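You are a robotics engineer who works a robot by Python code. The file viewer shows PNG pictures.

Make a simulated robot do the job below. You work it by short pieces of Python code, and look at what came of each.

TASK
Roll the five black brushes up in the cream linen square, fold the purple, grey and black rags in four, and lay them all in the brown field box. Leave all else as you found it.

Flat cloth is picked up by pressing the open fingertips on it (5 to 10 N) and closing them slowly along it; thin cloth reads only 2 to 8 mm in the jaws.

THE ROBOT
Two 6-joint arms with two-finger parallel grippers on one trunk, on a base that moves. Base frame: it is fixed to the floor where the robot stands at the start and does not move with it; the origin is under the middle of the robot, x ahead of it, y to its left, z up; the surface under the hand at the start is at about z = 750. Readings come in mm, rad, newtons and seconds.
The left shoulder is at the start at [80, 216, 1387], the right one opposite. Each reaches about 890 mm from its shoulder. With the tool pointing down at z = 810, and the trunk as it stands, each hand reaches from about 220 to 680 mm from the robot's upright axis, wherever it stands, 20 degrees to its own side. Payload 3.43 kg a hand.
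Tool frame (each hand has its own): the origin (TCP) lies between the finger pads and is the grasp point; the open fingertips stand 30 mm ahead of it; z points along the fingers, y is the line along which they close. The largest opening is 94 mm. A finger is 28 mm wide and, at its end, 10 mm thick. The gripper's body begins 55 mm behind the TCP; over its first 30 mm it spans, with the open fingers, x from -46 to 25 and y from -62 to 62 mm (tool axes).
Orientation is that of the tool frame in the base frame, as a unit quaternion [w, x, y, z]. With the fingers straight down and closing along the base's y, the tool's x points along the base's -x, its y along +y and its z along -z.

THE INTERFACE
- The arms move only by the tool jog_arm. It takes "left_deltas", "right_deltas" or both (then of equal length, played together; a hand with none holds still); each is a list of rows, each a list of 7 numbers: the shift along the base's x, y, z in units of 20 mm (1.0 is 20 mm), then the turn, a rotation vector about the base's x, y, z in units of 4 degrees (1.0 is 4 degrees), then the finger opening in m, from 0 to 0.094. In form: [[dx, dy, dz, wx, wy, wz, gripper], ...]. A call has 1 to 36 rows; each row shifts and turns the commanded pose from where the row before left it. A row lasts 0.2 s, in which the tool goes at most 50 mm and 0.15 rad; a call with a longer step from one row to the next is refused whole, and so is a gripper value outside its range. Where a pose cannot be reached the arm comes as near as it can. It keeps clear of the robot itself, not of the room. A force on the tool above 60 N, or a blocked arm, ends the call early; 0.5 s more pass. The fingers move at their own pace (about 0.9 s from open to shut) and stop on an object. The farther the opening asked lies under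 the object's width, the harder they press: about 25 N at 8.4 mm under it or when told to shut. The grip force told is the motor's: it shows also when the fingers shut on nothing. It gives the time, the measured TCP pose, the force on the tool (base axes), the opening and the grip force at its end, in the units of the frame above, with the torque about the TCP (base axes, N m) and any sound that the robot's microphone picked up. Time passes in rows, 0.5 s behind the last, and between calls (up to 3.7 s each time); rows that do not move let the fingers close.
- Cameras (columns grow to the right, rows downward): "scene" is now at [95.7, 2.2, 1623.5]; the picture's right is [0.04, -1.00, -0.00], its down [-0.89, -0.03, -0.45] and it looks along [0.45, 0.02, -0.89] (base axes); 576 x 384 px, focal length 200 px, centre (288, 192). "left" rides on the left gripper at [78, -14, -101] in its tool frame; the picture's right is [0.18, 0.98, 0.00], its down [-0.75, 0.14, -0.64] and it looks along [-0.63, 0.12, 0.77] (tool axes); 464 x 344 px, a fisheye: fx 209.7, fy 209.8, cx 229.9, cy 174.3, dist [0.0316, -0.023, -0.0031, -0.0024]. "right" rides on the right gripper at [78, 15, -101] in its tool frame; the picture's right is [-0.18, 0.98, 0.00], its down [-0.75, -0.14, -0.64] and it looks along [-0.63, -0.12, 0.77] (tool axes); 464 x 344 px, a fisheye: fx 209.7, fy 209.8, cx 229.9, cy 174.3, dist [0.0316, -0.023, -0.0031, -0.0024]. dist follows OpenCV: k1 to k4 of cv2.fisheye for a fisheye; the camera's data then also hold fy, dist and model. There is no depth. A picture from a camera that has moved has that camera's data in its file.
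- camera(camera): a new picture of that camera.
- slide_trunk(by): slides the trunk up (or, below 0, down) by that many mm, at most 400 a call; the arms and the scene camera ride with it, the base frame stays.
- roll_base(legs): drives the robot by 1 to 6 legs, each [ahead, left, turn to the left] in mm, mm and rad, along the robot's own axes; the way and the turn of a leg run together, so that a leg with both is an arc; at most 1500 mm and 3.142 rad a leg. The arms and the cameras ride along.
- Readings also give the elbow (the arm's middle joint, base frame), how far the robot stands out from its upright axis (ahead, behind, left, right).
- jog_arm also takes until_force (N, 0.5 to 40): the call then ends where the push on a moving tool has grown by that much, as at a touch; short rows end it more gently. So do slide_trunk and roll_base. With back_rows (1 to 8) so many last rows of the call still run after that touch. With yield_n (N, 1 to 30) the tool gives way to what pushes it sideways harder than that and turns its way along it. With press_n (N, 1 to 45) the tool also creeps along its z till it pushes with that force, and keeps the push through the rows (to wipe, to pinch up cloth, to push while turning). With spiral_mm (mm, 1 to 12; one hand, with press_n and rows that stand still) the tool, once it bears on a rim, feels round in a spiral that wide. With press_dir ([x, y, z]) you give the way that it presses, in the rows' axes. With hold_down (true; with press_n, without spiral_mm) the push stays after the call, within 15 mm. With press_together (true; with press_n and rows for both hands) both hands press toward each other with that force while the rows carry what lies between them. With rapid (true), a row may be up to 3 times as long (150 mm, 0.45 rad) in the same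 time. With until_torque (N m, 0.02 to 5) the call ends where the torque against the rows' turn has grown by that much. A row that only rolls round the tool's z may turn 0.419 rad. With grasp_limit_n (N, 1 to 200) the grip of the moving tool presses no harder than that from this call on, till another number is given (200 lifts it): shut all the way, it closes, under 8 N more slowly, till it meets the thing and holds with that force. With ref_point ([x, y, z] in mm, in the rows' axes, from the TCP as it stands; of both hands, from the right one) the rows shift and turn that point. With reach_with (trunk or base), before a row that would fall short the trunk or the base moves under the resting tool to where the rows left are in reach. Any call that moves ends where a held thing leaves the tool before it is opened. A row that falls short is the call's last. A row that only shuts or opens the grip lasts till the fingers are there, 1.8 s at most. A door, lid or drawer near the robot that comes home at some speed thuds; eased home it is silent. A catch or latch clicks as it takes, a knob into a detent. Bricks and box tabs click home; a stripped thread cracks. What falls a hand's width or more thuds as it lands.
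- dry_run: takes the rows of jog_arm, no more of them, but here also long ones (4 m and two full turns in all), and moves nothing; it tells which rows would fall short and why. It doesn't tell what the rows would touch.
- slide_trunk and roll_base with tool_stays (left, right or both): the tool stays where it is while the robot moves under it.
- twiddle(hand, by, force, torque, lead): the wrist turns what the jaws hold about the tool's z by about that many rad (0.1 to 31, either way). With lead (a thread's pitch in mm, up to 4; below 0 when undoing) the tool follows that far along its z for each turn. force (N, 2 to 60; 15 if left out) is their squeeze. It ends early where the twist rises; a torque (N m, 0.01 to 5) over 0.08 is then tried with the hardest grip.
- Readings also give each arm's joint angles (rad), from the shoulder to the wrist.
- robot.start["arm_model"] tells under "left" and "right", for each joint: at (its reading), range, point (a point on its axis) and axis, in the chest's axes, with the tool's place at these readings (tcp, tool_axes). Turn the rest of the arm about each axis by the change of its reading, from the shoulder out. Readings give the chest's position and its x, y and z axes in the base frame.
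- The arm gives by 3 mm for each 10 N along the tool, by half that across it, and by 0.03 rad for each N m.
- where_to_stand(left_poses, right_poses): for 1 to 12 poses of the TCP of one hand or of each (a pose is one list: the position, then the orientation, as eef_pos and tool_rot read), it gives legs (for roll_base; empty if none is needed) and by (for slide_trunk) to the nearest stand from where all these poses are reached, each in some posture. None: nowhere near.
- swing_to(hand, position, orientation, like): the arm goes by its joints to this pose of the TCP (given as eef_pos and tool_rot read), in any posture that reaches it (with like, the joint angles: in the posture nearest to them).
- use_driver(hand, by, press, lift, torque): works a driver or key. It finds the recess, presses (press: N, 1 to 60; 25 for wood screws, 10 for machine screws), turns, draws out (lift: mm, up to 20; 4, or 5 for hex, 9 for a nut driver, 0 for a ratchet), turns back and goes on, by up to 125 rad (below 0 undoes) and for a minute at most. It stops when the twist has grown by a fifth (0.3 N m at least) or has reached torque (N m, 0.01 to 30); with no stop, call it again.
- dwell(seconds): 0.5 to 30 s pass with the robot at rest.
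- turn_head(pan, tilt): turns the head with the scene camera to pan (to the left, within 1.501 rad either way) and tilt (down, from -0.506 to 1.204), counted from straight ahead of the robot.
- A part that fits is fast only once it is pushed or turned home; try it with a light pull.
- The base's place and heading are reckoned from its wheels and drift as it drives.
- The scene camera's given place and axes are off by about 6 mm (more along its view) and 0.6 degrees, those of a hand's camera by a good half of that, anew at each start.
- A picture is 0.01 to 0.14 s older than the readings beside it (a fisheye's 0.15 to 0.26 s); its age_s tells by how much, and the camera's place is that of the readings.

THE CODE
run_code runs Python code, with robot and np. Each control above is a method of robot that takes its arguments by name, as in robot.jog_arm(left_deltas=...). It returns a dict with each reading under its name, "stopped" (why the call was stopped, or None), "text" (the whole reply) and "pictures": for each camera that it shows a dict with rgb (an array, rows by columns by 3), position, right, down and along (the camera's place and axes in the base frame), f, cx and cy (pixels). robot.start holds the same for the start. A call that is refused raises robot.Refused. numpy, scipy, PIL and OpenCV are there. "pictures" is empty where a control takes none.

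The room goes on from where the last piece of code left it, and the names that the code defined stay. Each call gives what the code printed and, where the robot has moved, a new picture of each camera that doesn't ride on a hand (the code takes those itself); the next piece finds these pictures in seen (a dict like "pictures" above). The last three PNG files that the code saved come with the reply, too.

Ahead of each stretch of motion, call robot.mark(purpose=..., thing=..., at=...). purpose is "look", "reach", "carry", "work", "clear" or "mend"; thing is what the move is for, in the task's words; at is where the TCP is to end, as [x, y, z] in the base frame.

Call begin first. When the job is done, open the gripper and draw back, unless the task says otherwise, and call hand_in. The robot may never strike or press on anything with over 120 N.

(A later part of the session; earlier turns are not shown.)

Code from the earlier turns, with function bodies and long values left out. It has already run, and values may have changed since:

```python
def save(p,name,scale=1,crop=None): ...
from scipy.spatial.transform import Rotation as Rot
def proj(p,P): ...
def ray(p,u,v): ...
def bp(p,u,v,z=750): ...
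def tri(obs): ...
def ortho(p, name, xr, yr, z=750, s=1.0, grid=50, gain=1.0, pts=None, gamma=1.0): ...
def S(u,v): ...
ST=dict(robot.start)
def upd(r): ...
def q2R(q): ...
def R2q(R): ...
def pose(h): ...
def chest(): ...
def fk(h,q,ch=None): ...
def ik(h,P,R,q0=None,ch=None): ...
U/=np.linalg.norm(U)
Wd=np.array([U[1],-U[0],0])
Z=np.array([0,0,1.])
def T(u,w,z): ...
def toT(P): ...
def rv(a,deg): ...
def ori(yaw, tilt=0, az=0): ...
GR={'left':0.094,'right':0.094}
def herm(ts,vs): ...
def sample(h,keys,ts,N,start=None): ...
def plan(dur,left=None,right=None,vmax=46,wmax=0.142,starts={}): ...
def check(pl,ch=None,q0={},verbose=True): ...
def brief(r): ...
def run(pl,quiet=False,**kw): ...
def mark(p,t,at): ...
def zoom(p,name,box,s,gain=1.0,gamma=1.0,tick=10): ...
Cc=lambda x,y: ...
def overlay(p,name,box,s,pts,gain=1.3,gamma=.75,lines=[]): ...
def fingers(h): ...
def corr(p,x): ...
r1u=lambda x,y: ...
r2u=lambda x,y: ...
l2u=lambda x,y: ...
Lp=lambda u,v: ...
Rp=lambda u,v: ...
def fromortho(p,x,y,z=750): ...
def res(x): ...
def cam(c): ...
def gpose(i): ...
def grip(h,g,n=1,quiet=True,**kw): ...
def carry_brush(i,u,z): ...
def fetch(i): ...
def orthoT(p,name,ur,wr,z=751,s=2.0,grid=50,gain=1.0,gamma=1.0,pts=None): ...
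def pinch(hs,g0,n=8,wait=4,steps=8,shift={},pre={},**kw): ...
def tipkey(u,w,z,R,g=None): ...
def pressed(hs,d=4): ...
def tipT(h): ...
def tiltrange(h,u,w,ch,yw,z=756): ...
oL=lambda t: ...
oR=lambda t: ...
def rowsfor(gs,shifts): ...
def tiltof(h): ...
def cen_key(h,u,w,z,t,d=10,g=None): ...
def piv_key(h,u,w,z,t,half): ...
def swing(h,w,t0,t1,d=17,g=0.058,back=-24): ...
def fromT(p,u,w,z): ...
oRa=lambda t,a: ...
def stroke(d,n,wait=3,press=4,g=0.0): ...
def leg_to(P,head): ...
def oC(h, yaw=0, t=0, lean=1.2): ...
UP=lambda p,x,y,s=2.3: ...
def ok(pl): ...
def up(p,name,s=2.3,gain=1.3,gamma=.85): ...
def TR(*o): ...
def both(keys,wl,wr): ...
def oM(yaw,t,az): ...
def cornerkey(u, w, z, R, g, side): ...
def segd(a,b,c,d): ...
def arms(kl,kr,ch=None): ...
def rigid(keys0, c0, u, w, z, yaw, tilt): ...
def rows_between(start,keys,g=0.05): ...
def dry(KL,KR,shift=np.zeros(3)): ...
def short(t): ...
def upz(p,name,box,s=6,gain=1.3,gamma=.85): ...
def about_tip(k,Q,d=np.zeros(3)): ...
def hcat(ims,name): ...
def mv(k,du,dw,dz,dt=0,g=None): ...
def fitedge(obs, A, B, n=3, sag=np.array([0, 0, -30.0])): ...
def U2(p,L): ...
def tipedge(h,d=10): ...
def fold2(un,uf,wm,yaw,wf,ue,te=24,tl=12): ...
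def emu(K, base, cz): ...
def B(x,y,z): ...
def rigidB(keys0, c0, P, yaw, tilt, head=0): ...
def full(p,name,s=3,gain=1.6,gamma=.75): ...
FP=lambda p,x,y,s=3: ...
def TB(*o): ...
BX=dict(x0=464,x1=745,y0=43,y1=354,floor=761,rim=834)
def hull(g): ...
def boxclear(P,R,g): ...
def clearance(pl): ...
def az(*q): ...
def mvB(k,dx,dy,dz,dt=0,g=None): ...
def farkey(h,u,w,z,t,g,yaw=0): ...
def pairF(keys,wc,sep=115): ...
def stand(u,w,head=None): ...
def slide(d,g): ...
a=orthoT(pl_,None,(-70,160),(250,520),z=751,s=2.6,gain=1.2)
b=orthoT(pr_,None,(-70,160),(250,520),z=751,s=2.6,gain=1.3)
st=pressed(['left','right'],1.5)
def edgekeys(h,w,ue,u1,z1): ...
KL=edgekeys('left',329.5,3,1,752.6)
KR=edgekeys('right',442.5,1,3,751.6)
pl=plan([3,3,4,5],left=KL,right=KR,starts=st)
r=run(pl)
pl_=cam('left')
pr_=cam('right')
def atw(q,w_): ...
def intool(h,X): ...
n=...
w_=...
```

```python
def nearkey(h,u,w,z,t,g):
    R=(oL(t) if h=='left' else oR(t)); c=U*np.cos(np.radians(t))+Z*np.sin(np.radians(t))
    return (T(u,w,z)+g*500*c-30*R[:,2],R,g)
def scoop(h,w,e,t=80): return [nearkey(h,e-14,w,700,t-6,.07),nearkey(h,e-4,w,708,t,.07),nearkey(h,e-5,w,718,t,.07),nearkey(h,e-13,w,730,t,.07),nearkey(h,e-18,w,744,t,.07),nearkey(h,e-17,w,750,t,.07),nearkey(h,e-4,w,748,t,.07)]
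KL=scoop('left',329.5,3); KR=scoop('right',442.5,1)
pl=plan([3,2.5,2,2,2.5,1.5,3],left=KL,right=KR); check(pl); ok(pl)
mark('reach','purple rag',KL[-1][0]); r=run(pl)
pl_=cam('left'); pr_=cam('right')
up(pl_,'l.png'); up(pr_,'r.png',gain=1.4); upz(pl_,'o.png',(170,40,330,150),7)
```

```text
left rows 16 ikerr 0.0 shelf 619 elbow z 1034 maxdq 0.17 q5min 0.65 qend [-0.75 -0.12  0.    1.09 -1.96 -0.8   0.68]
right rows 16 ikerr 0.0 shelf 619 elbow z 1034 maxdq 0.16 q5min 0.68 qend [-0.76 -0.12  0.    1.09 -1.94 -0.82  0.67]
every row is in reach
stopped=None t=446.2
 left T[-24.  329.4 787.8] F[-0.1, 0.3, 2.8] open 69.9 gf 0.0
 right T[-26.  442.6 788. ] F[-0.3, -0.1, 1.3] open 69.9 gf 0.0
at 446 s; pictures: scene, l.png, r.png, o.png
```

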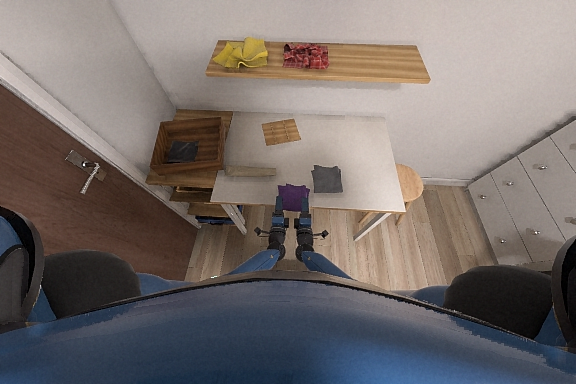

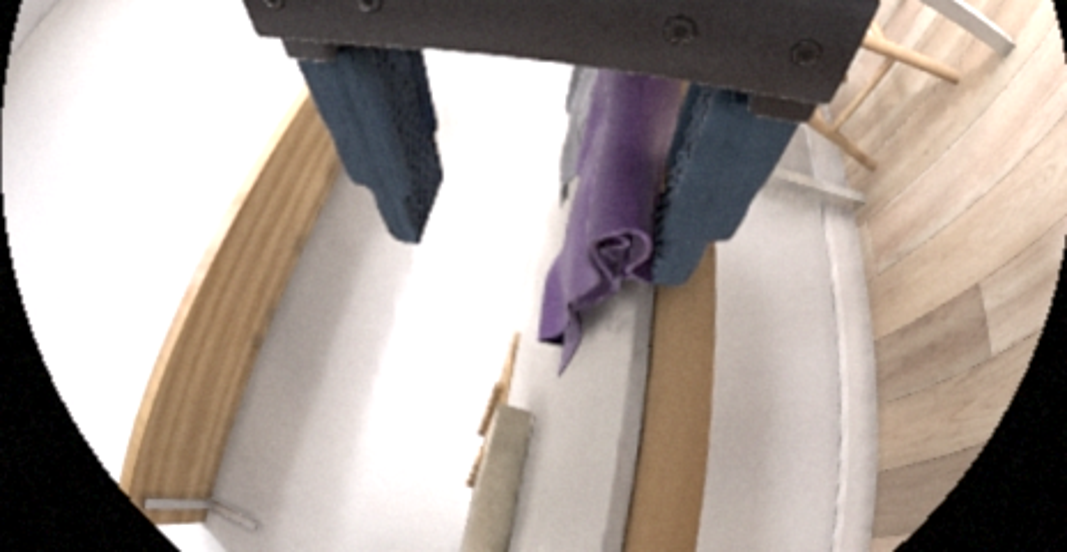

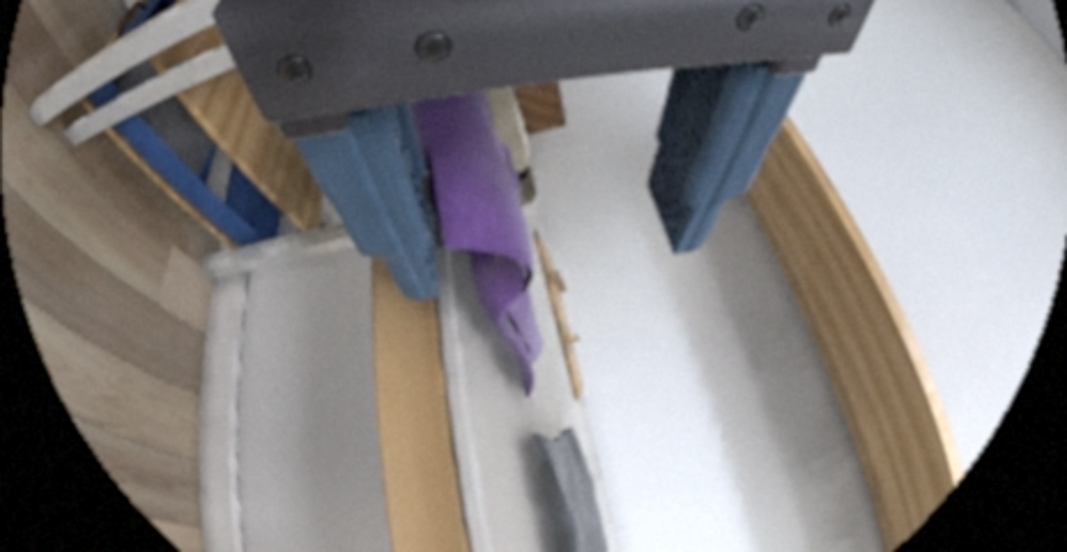

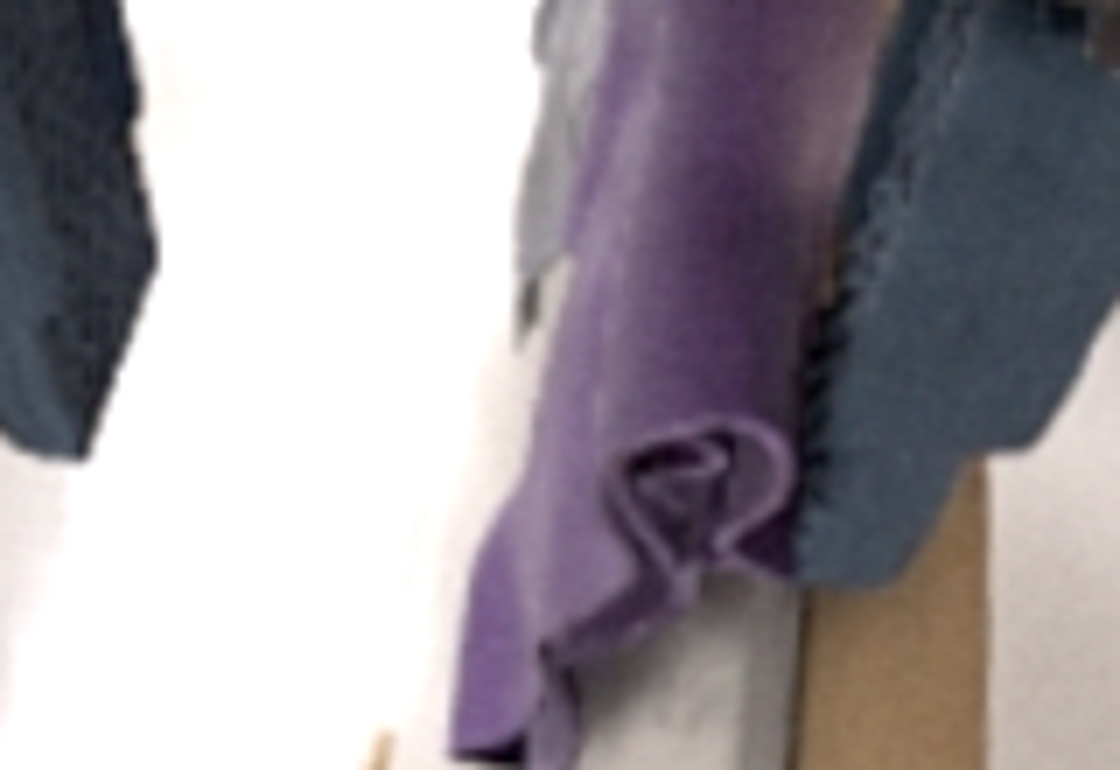

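```python
def rowsK(h,keys,start=None):
    P,R=start or pose(h); out=[]
    for k in keys:
        out.append([float(x) for x in list((k[0]-P)/20)+list(np.degrees(Rot.from_matrix(k[1]@R.T).as_rotvec())/4)+[k[2]]]); P,R=k[0],k[1]
    return out
us=[-4,-10,-15,-16.5,-16.5,-16.5,-16.5,-16.5,-16.5]
gl=[.064,.056,.048,.042,.04,.04,.04,.04,.04]; gr=[.064,.055,.045,.035,.025,.015,.006,.0,.0]
KL=[nearkey('left',-1+du,329.5,749+i*.3,80,g) for i,(du,g) in enumerate(zip(us,gl))]
KR=[nearkey('right',-3+du*.85,442.5,749+i*.3,80,max(g,.005))[:2]+(g,) for i,(du,g) in enumerate(zip(us,gr))]
mark('reach','purple rag',KR[-1][0])
r=upd(robot.jog_arm(left_deltas=rowsK('left',KL),right_deltas=rowsK('right',KR))); GR['left']=.04; GR['right']=0.; brief(r)
pl_=cam('left'); pr_=cam('right')
upz(pl_,'l.png',(170,40,330,170),6); upz(pr_,'r.png',(170,40,330,170),6,gain=1.5)
```

```text
stopped=None t=448.6
 left T[-43.7 329.1 776.2] F[0.4, 0.5, 3.1] open 38.9 gf 0.0
 right T[-46.1 442.6 758.7] F[-0.4, -0.1, 1.7] open 4.1 gf 25.2
at 449 s; pictures: scene, l.png, r.png
```

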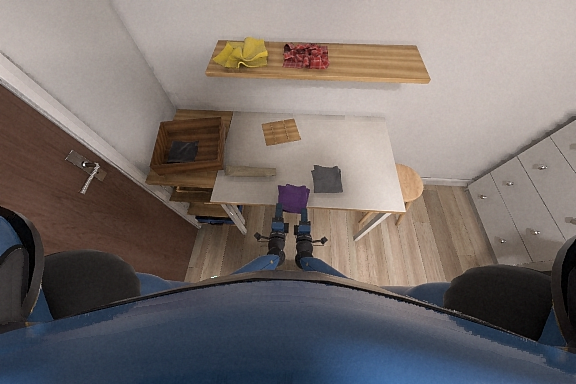

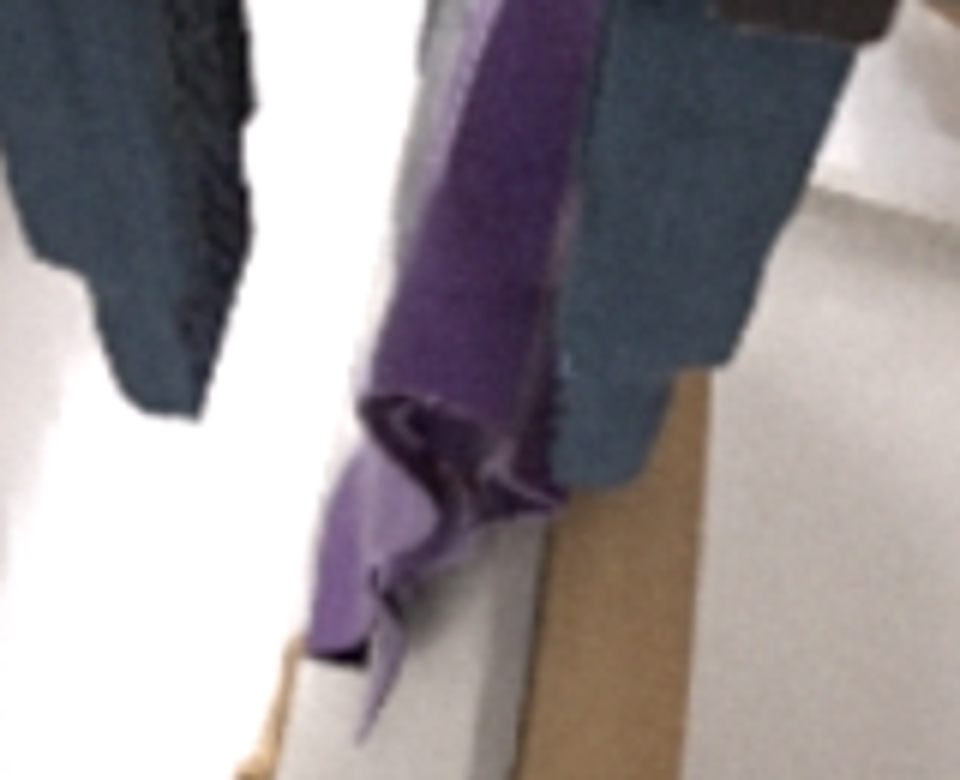

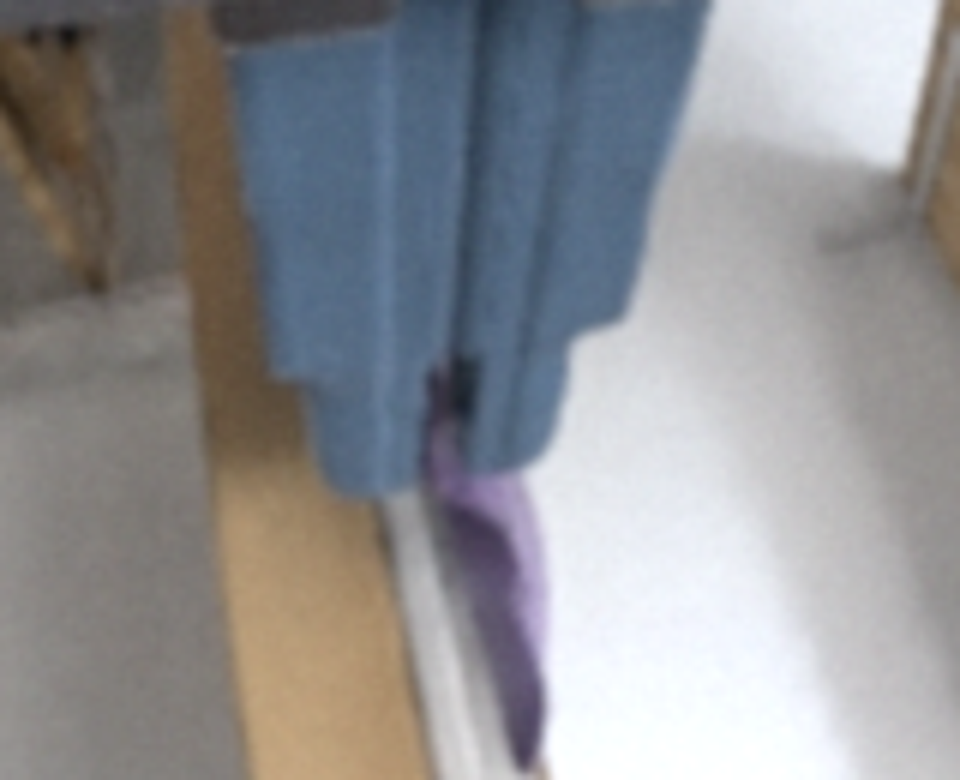

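```python
ZP=lambda p,x,y,box,s:(p,463.5-(box[0]+x/s),239.5-(box[1]+y/s))
bx=(170,40)
for w_ in (316,321):
    print(w_,[ (n,toT(atw(ZP(pl_,x,y,bx,6),w_))[[0,2]].round().tolist()) for n,x,y in (('top',365,405),('top2',420,398),('front',487,420),('kink',482,470),('pad',560,500),('neck',435,510),('inner',398,412))])
upz(pl_,'l.png',(215,85,280,150),14,gain=2.0,gamma=.7); p=cam('scene'); orthoT(p,'o.png',(-80,160),(270,500),z=760,s=3.5,gain=1.4)
```

```text
316 [('top', [-25.0, 774.0]), ('top2', [-29.0, 769.0]), ('front', [-28.0, 761.0]), ('kink', [-16.0, 758.0]), ('pad', [-13.0, 748.0]), ('neck', [-2.0, 761.0]), ('inner', [-25.0, 770.0])]
321 [('top', [-15.0, 773.0]), ('top2', [-20.0, 768.0]), ('front', [-19.0, 759.0]), ('kink', [-6.0, 757.0]), ('pad', [-2.0, 746.0]), ('neck', [9.0, 759.0]), ('inner', [-15.0, 769.0])]
at 449 s; pictures: l.png, o.png
```

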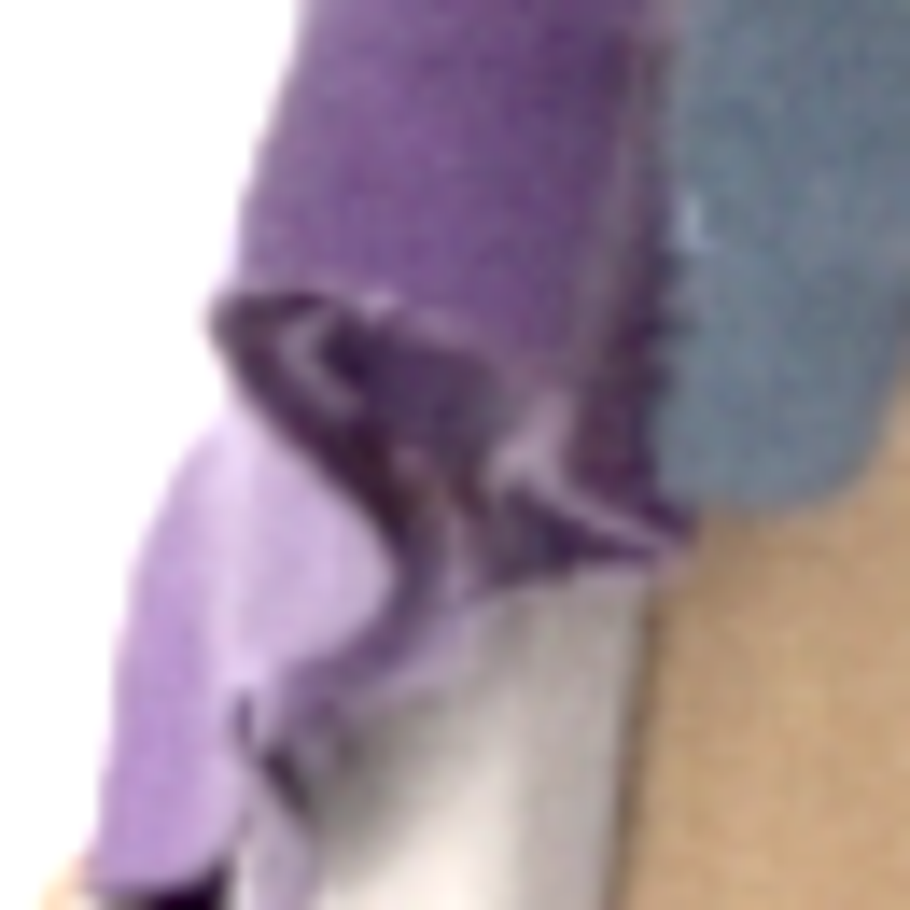

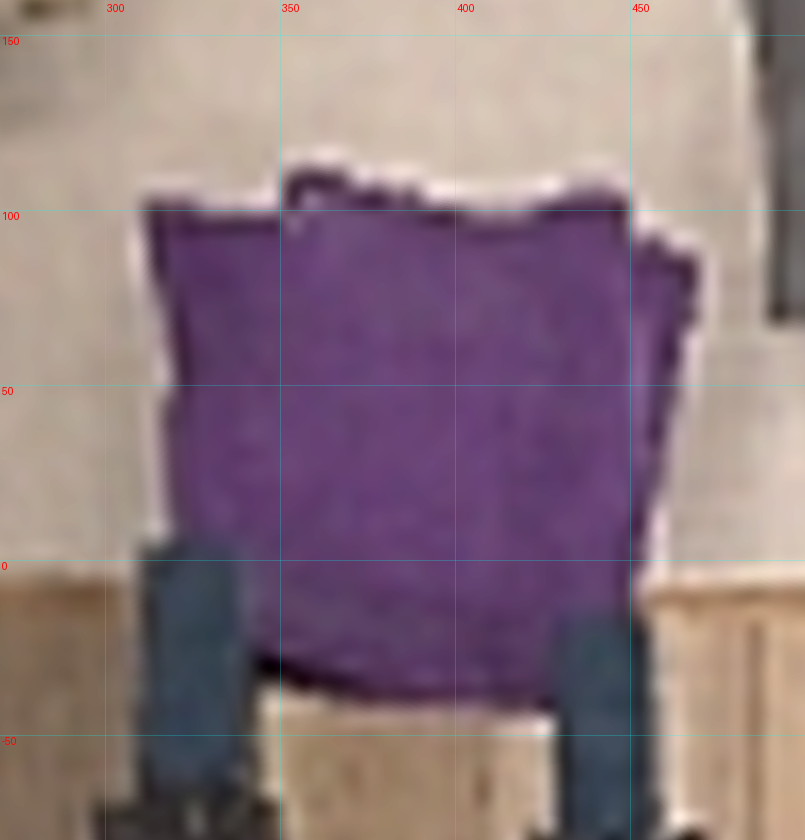

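```python
seq=[(-18,746,78,.04),(-15,742,76,.04),(-7,740.5,74,.04),(-2,741,72,.04),(-1,744,72,.036),(-1,748,72,.028),(-1,750.5,72,.019),(-1,751.5,72,.01),(-1,752,72,0),(-1,752,72,0),(-1,752,72,0)]
KL=[nearkey('left',u,330,z,t,max(g,.005))[:2]+(g,) for u,z,t,g in seq]
t=robot.dry_run(left_deltas=rowsK('left',KL))['text']; print(t); assert 'every row' in t
mark('reach','purple rag',KL[-1][0])
r=upd(robot.jog_arm(left_deltas=rowsK('left',KL))); GR['left']=0.; brief(r)
pl_=cam('left'); upz(pl_,'l.png',(180,60,300,170),8,gain=1.7,gamma=.75); p=cam('scene'); orthoT(p,'o.png',(-80,160),(270,500),z=760,s=3.5,gain=1.4)
```

```text
every row is in reach
stopped=None t=450.9
 left T[-29.2 330.2 763.8] F[-0.7, 0.1, 3.8] open 6.9 gf 15.2
 right T[-46.2 442.6 758.8] F[-0.3, -0.1, 1.5] open 4.1 gf 24.7
at 451 s; pictures: scene, l.png, o.png
```

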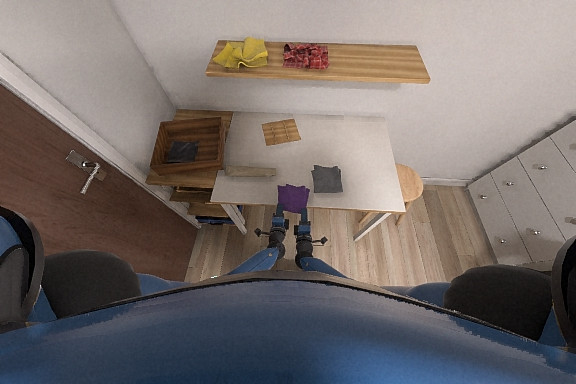

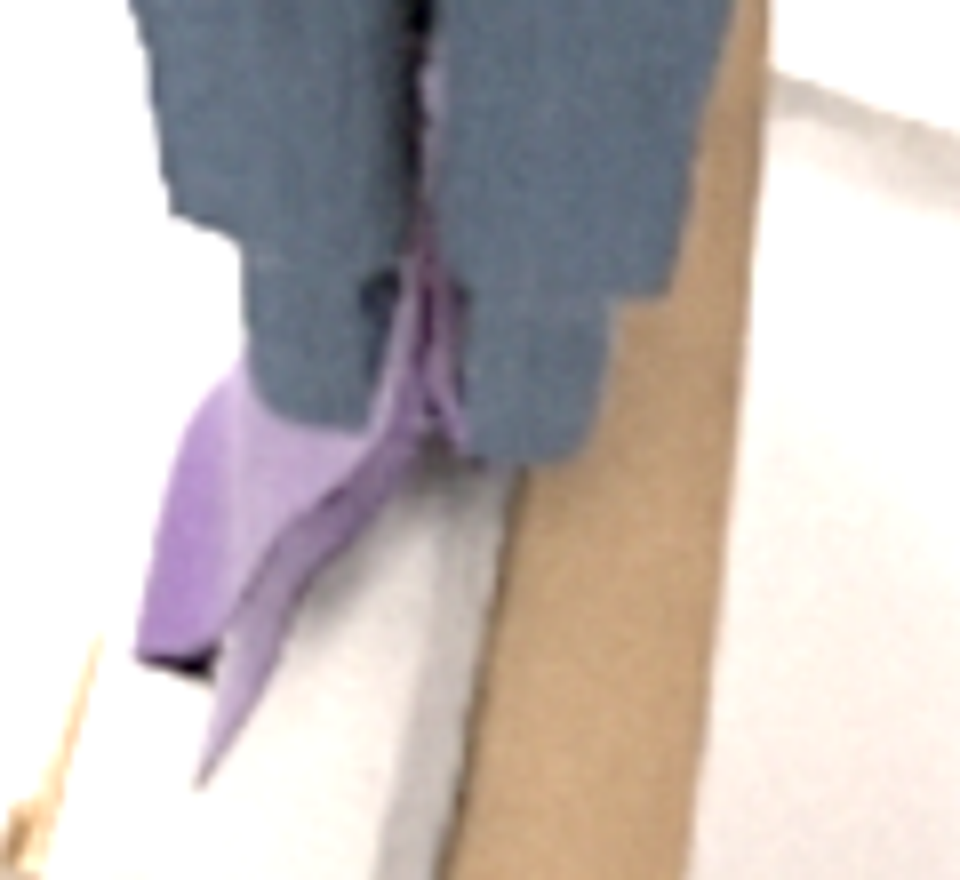

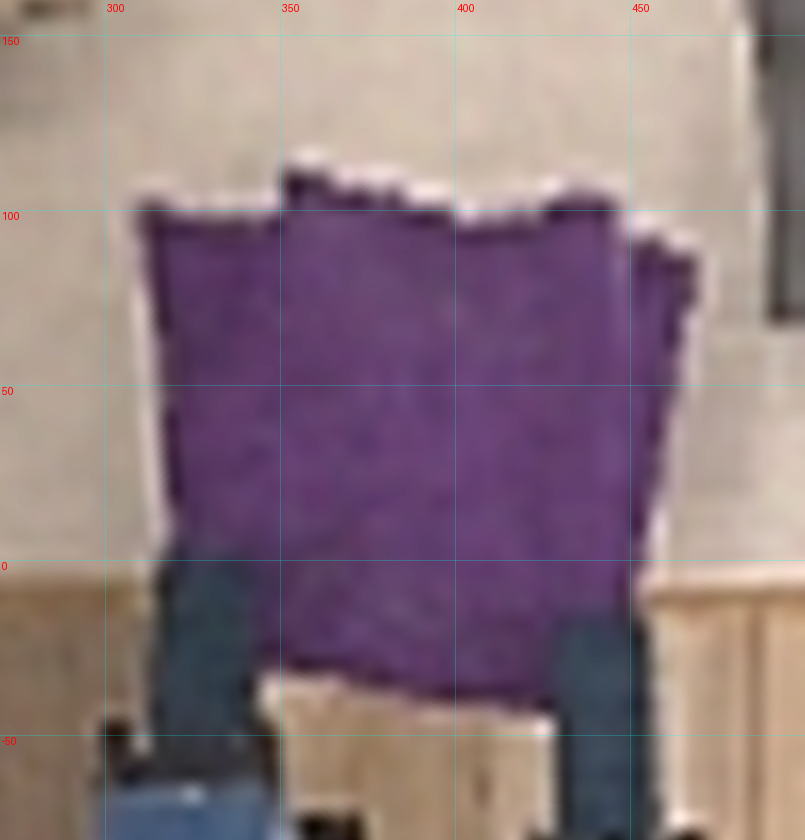

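```python
def tipP(h): P,R=pose(h); return P+30*R[:,2]
tl,tr=tipT('left'),tipT('right'); print(tl,tr)
cu,cw=(tl[0]+tr[0])/2,(tl[1]+tr[1])/2; half=np.linalg.norm((tl-tr)[:2])/2; a0=np.degrees(np.arctan2(tl[0]-tr[0],tr[1]-tl[1]))
def pairT(u,w,z,t,yaw,dt=0,half_=None,a=None):
    # tips' midpoint u,w,z; hands turned by yaw (ccw); a: how far the left tip leads the right one (deg) in the hands' own frame
    hh=half_ or half; ang=np.radians((a0 if a is None else a)-yaw); d=np.array([np.sin(ang),-np.cos(ang)])*hh
    return tipkey(u+d[0],w+d[1],z,rv(Z,yaw)@oL(t-dt),0.0),tipkey(u-d[0],w-d[1],z,rv(Z,yaw)@oR(t+dt),0.0)
ks=[pairT(cu-3,cw,772,72,0,3),pairT(cu+12,cw,815,54,1,1),pairT(cu+45,cw-4,870,36,3),pairT(cu+72,cw-18,925,25,5),pairT(82,cw-45,985,21,6)]
pl=plan([3,4,5,4,5],left=[k[0] for k in ks],right=[k[1] for k in ks]); check(pl); ok(pl)
mark('carry','purple rag',ks[-1][0][0]); r=run(pl)
pl_=cam('left'); pr_=cam('right'); upz(pl_,'l.png',(170,50,330,230),5); upz(pr_,'r.png',(150,30,330,230),5,gain=1.5); p=cam('scene'); zoom(p,'s.png',(200,110,380,240),5,gain=1.3)
print(tipT('left'),tipT('right'))
```

```text
[-7.08387991e-01  3.30388414e+02  7.54501492e+02] [-16.67773932 442.65301866 753.74471918]
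left rows 21 ikerr 0.0 shelf 323 elbow z 1034 maxdq 0.25 q5min 0.66 qend [-0.3   0.27  0.    1.89 -0.14 -1.82 -1.23]
right rows 21 ikerr 0.0 shelf 327 elbow z 1034 maxdq 0.32 q5min 0.69 qend [-0.46  0.32  0.    1.81 -0.13 -1.79 -1.26]
every row is in reach
stopped=None t=455.5
 left T[  74.3  286.4 1012.6] F[-0.2, -0.8, -4.1] open 6.7 gf 14.9
 right T[  69.9  399.  1012.7] F[1.3, -2.1, -1.2] open 3.9 gf 25.4
[ 84.96421123 285.10257444 984.57995959] [ 80.54933428 397.80890546 984.69486759]
at 456 s; pictures: scene, l.png, r.png, s.png
```

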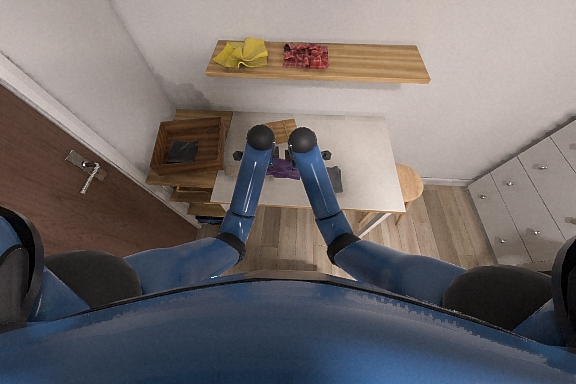

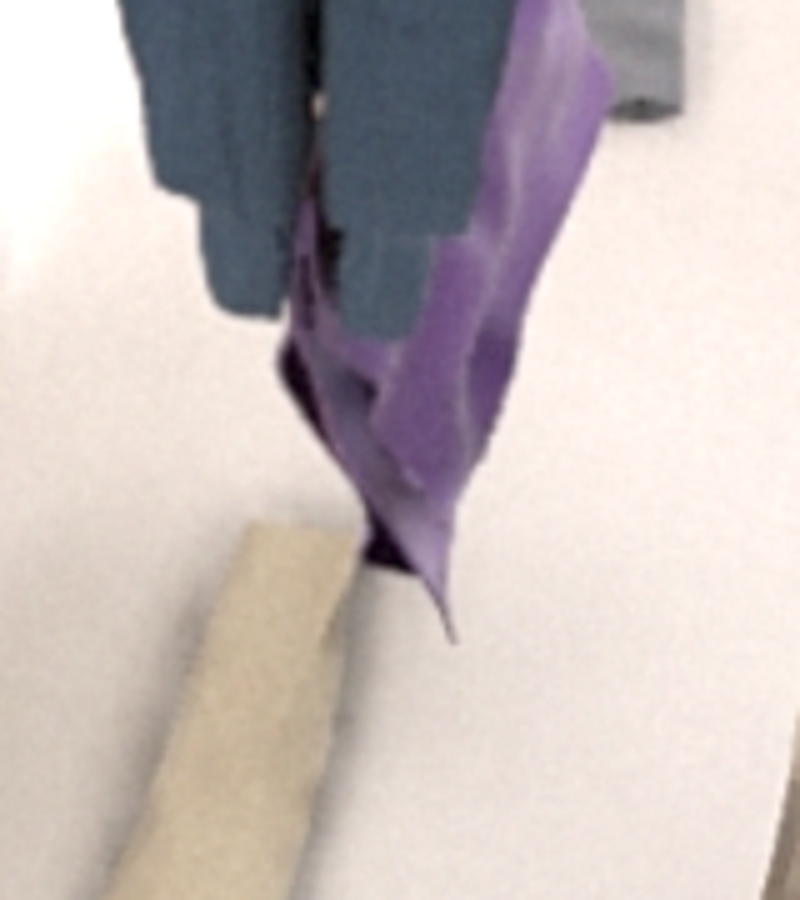

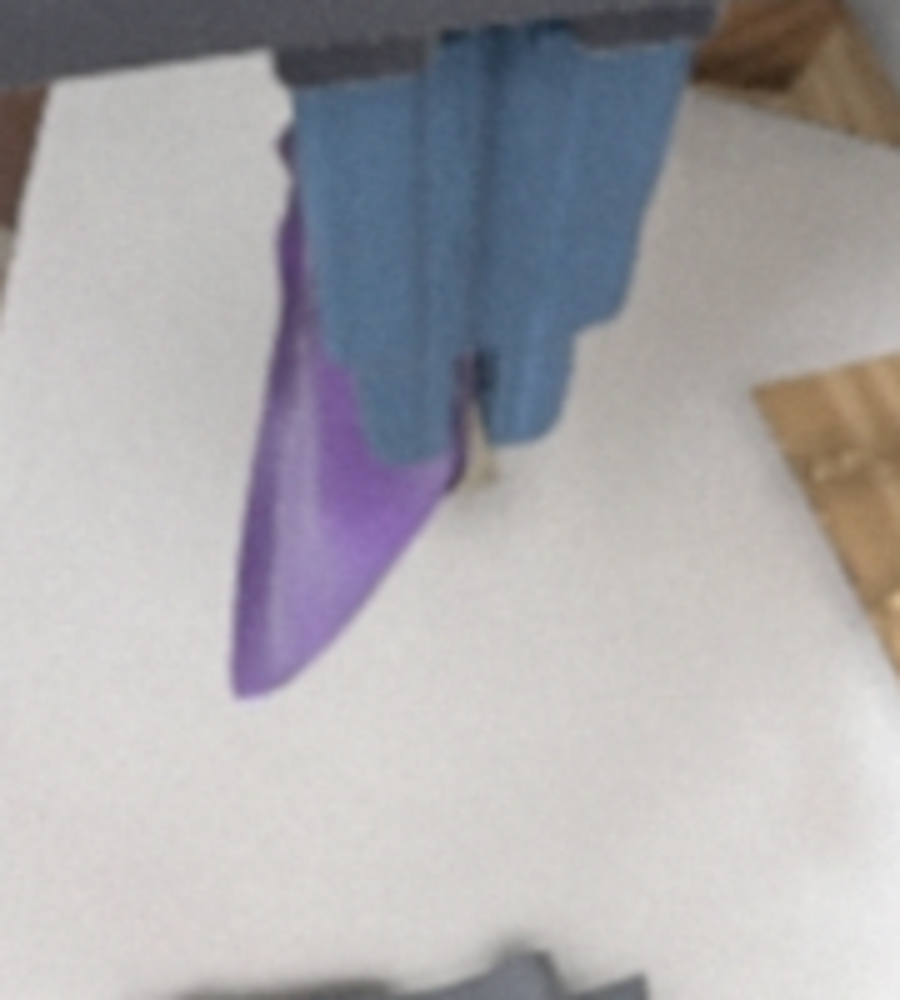

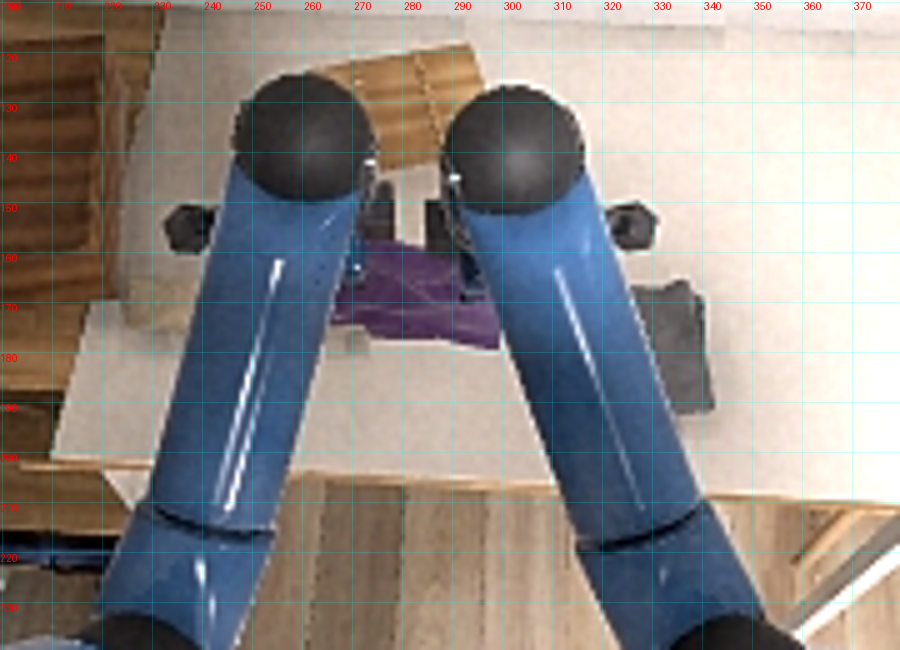

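```python
import inspect
print(pose('left'),pose('right'))
print(tipP('left'),tipP('right'))
ps=cam('scene'); full(ps,'s.png',s=2)
pl_=cam('left');pr_=cam('right')
up(pl_,'l.png');up(pr_,'r.png')
```

```text
(array([ 307.2, -214. , 1012.6]), array([[ 0.03500477,  0.93337783,  0.35718411],
       [ 0.99937449, -0.03449117, -0.00780992],
       [ 0.00503009,  0.35723407, -0.93400135]])) (array([ 286.9, -324.9, 1012.7]), array([[-0.03803158, -0.9327802 ,  0.35843367],
       [-0.9992678 ,  0.03700071, -0.0097374 ],
       [-0.00417945, -0.35854155, -0.93350441]]))
[ 317.91552332 -214.23429772  984.57995959] [ 297.65300997 -325.19212188  984.69486759]
at 456 s; pictures: s.png, l.png, r.png
```

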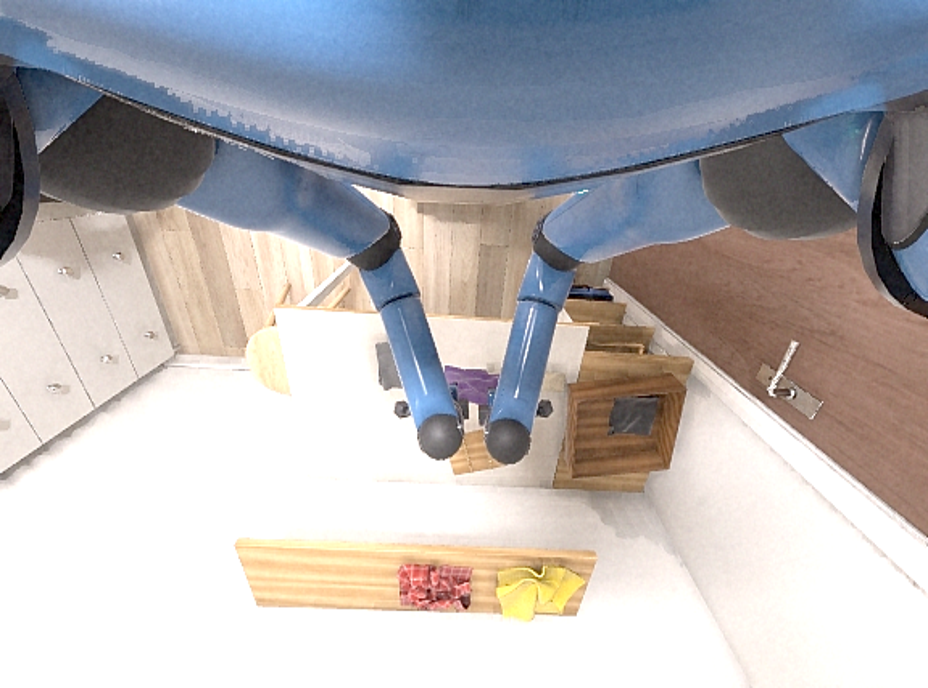

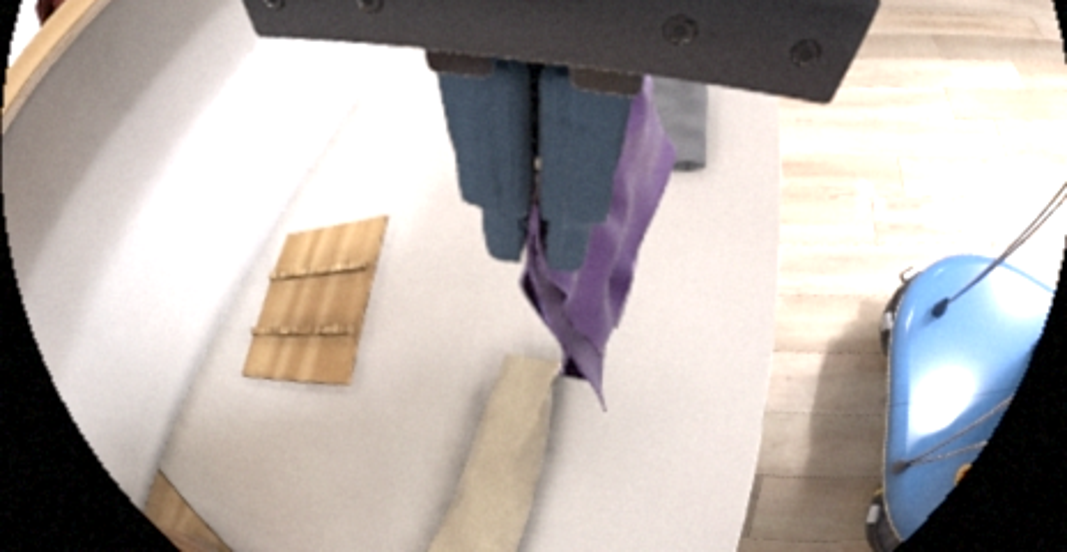

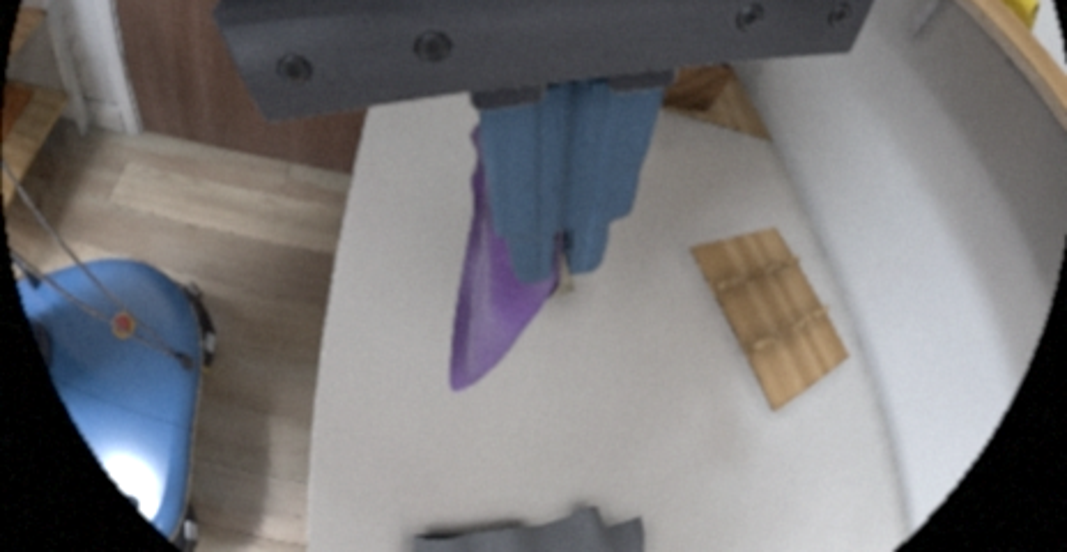

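```python
mark('carry','purple rag',[557,123,780])
leg=leg_to((0,63),0.8); print(leg)
r=upd(robot.roll_base(legs=[leg])); brief(r)
print(ST['robot x, y, heading'],chest()[0],tipP('left'),tipP('right'))
pl_=cam('left');pr_=cam('right');ps=cam('scene')
up(pl_,'l.png');up(pr_,'r.png')
a=ortho(ps,None,(400,800),(-20,420),z=834,s=1.5,gain=1.1); b=ortho(pl_,None,(400,800),(-20,420),z=834,s=1.5,gain=1.2); c=ortho(pr_,None,(400,800),(-20,420),z=834,s=1.5,gain=1.5)
hcat([a,b,c],'o.png')
```

```text
[230.60008567303365, 318.36771282155007, 0.15096263401595464]
stopped=None t=459.2
 left T[ 260.5 -136.7 1012. ] F[-0.3, 0.5, -2.6] open 6.7 gf 14.3
 right T[ 272.8  -24.5 1012.9] F[0.3, -1.6, 0.3] open 3.9 gf 24.9
[-3.4, 73.0, 0.013] [7.0000e-01 7.3500e+01 1.3977e+03] [561.82575307 179.94958028 983.97729483] [558.16987949  67.09470875 984.89147628]
at 459 s; pictures: scene, l.png, r.png, o.png
```

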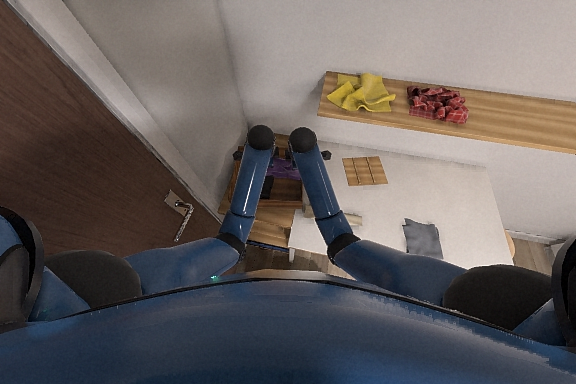

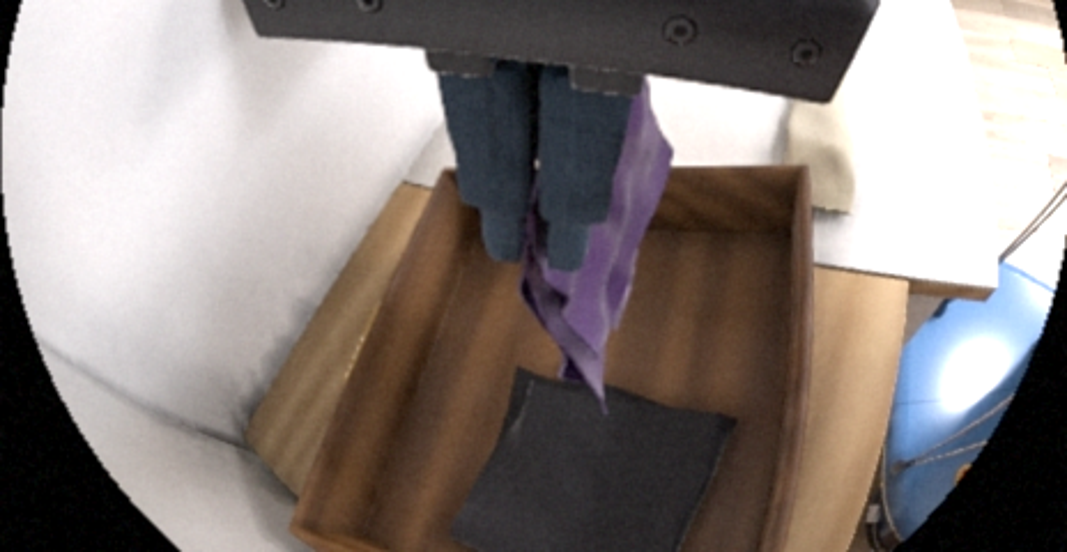

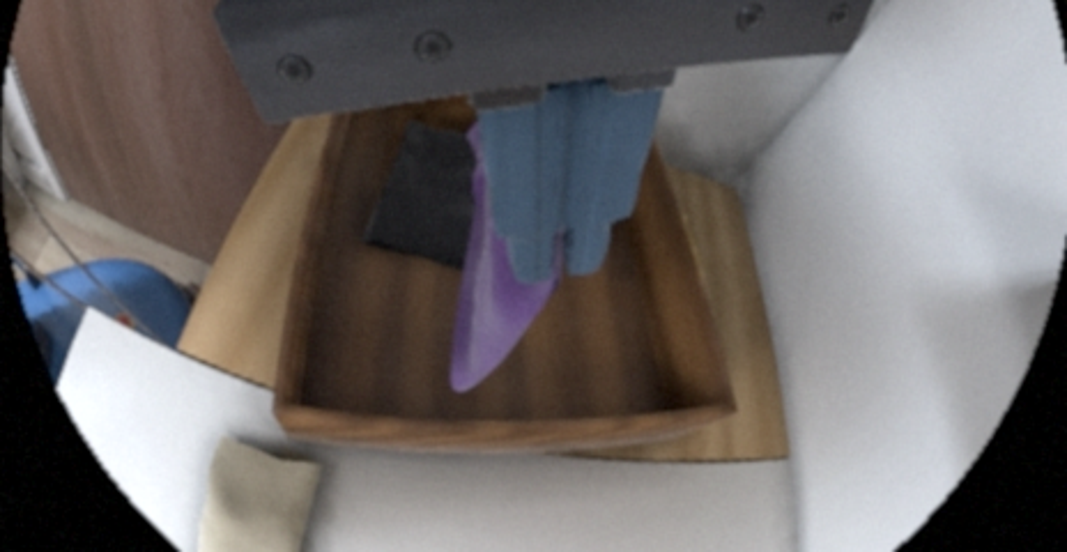

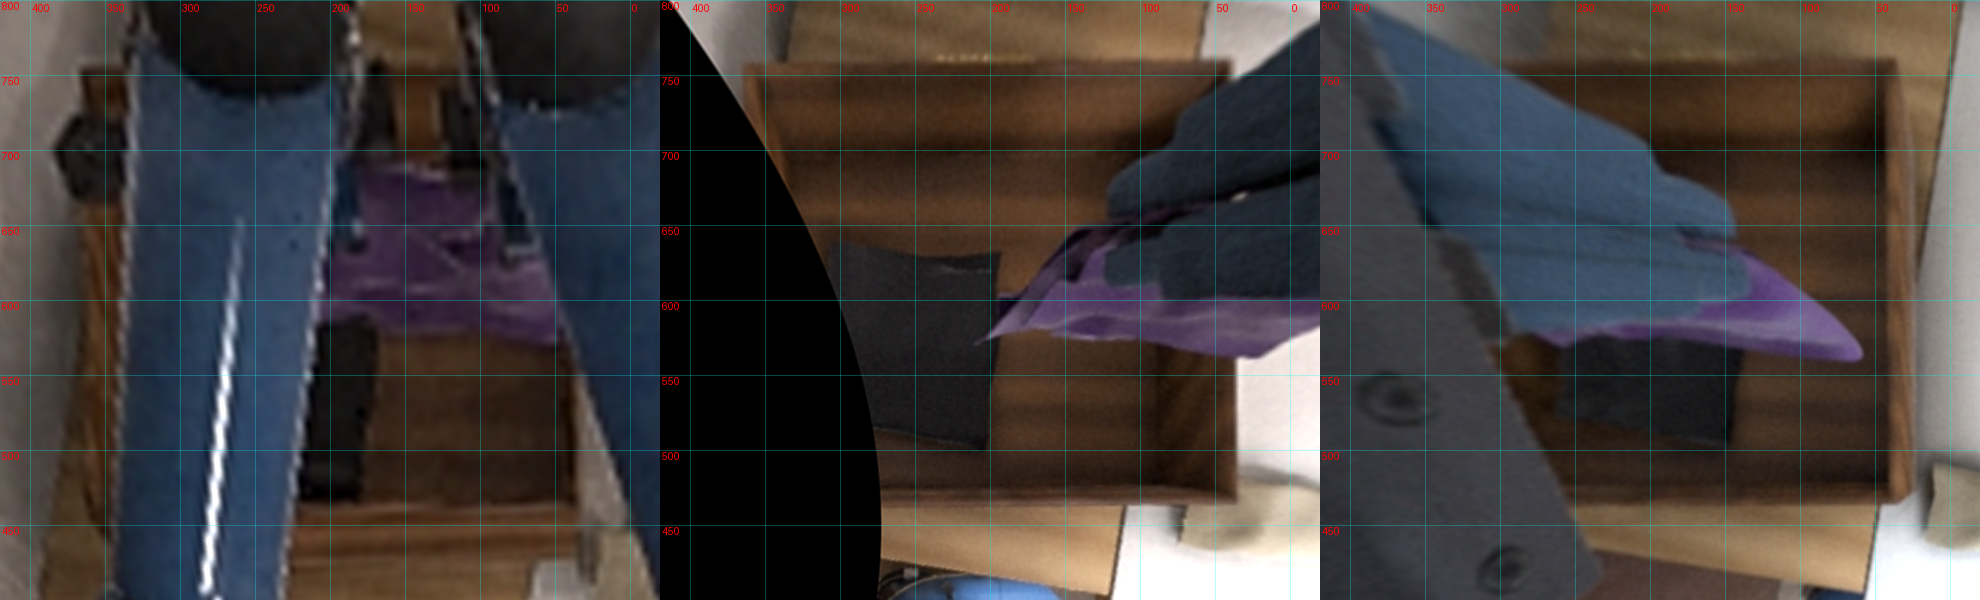

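```python
BX.update(x0=471,x1=752,y0=44,y1=355)
def ob(p,x,y,z=834):
    uv=proj(p,B(x,y,z)); return (p,float(uv[0]),float(uv[1]))
print(TB(ob(pl_,562,22),ob(pr_,560,57)))
print(TB(ob(pl_,570,211),ob(ps,588,208)))
print(TB(ob(pl_,562,22),ob(pr_,560,57),ob(ps,570,46)))
print(pl_['position'],pr_['position'])
zoom(ps,'z.png',(230,120,350,220),8,gain=1.8,gamma=.8)
for h in('left','right'): print(pose(h)[1].round(3))
```

```text
(array([553.7,  48.8, 865.5]), [0.5, 0.5])
(array([569.2, 208.9, 855.2]), [6.9, 6.9])
(array([553.4,  48. , 864.2]), [1.0, 1.1, 1.5])
[ 495.5038334   249.48209925 1102.05244942] [ 503.12873658  -12.60731984 1099.85363103]
[[-0.113  0.928  0.354]
 [ 0.994  0.104  0.045]
 [ 0.005  0.357 -0.934]]
[[ 0.11  -0.928  0.356]
 [-0.994 -0.101  0.043]
 [-0.004 -0.358 -0.934]]
at 459 s; pictures: z.png
```

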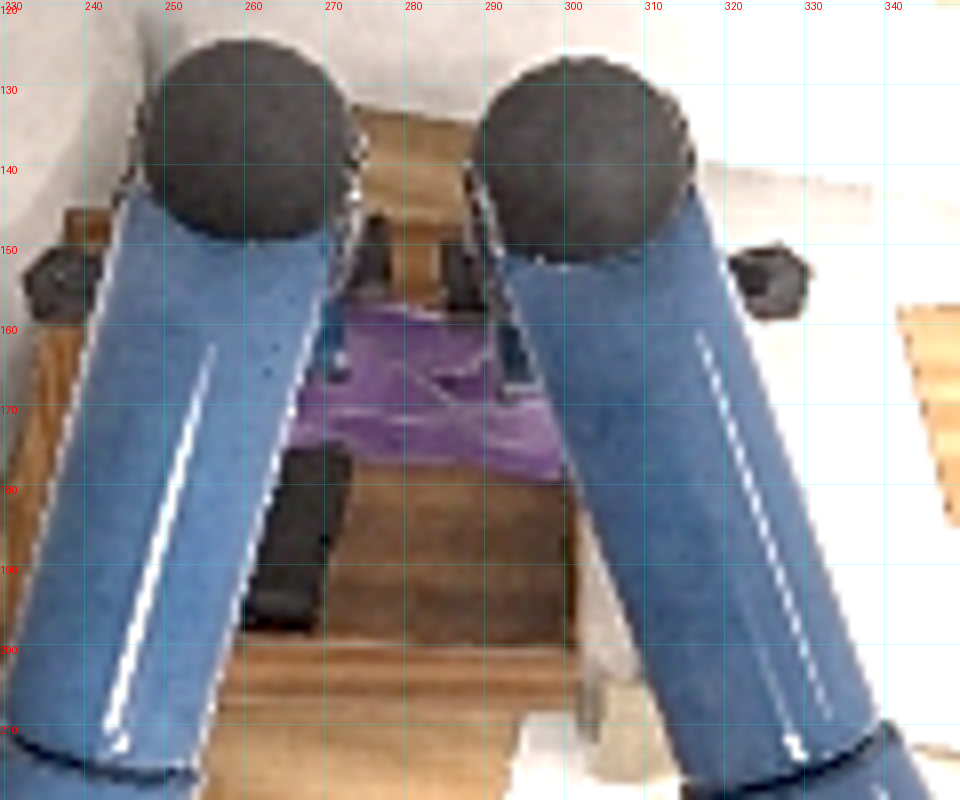

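```python
keys0={h:pose(h) for h in('left','right')}; c0=(tipP('left')+tipP('right'))/2; print(c0)
path=[(637,131,975,24,0),(705,133,925,28,0),(712,133,890,28,2),(677,132,877,24,3),(640,131,854,20,4),(606,129,817,16,5),(583,127,790,13,6),(564,126,779,12,6)]
KL=[];KR=[]
for x,y,z,t,dl in path:
    k=rigidB(keys0,c0,B(x,y,z),1.0,t-21)
    KL.append((k['left'][0]+B(0,0,dl),k['left'][1],0.0)); KR.append((*k['right'],0.0))
pl=plan([4,5,3,4,4,4,3.5,3.5],left=KL,right=KR)
check(pl); clearance(pl); ok(pl)
print((KL[-1][0]+30*KL[-1][1][:,2]).round(1),(KR[-1][0]+30*KR[-1][1][:,2]).round(1))
```

```text
[559.99781628 123.52214452 984.43438556]
left rows 31 ikerr 0.0 shelf 1000000000 elbow z 1059 maxdq 0.09 q5min 1.21 qend [-0.28  0.29  0.    1.25 -0.11 -1.36 -1.17]
right rows 31 ikerr 0.0 shelf 53 elbow z 1066 maxdq 0.09 q5min 1.14 qend [-0.42  0.36  0.    1.13 -0.04 -1.28 -1.25]
left box 24 (row 30) floor 21 wall 100
right box 6 (row 30) floor 16 wall 405
every row is in reach
[564.8 182.5 784.4] [563.2  69.5 779.6]
at 459 s; pictures: scene
```

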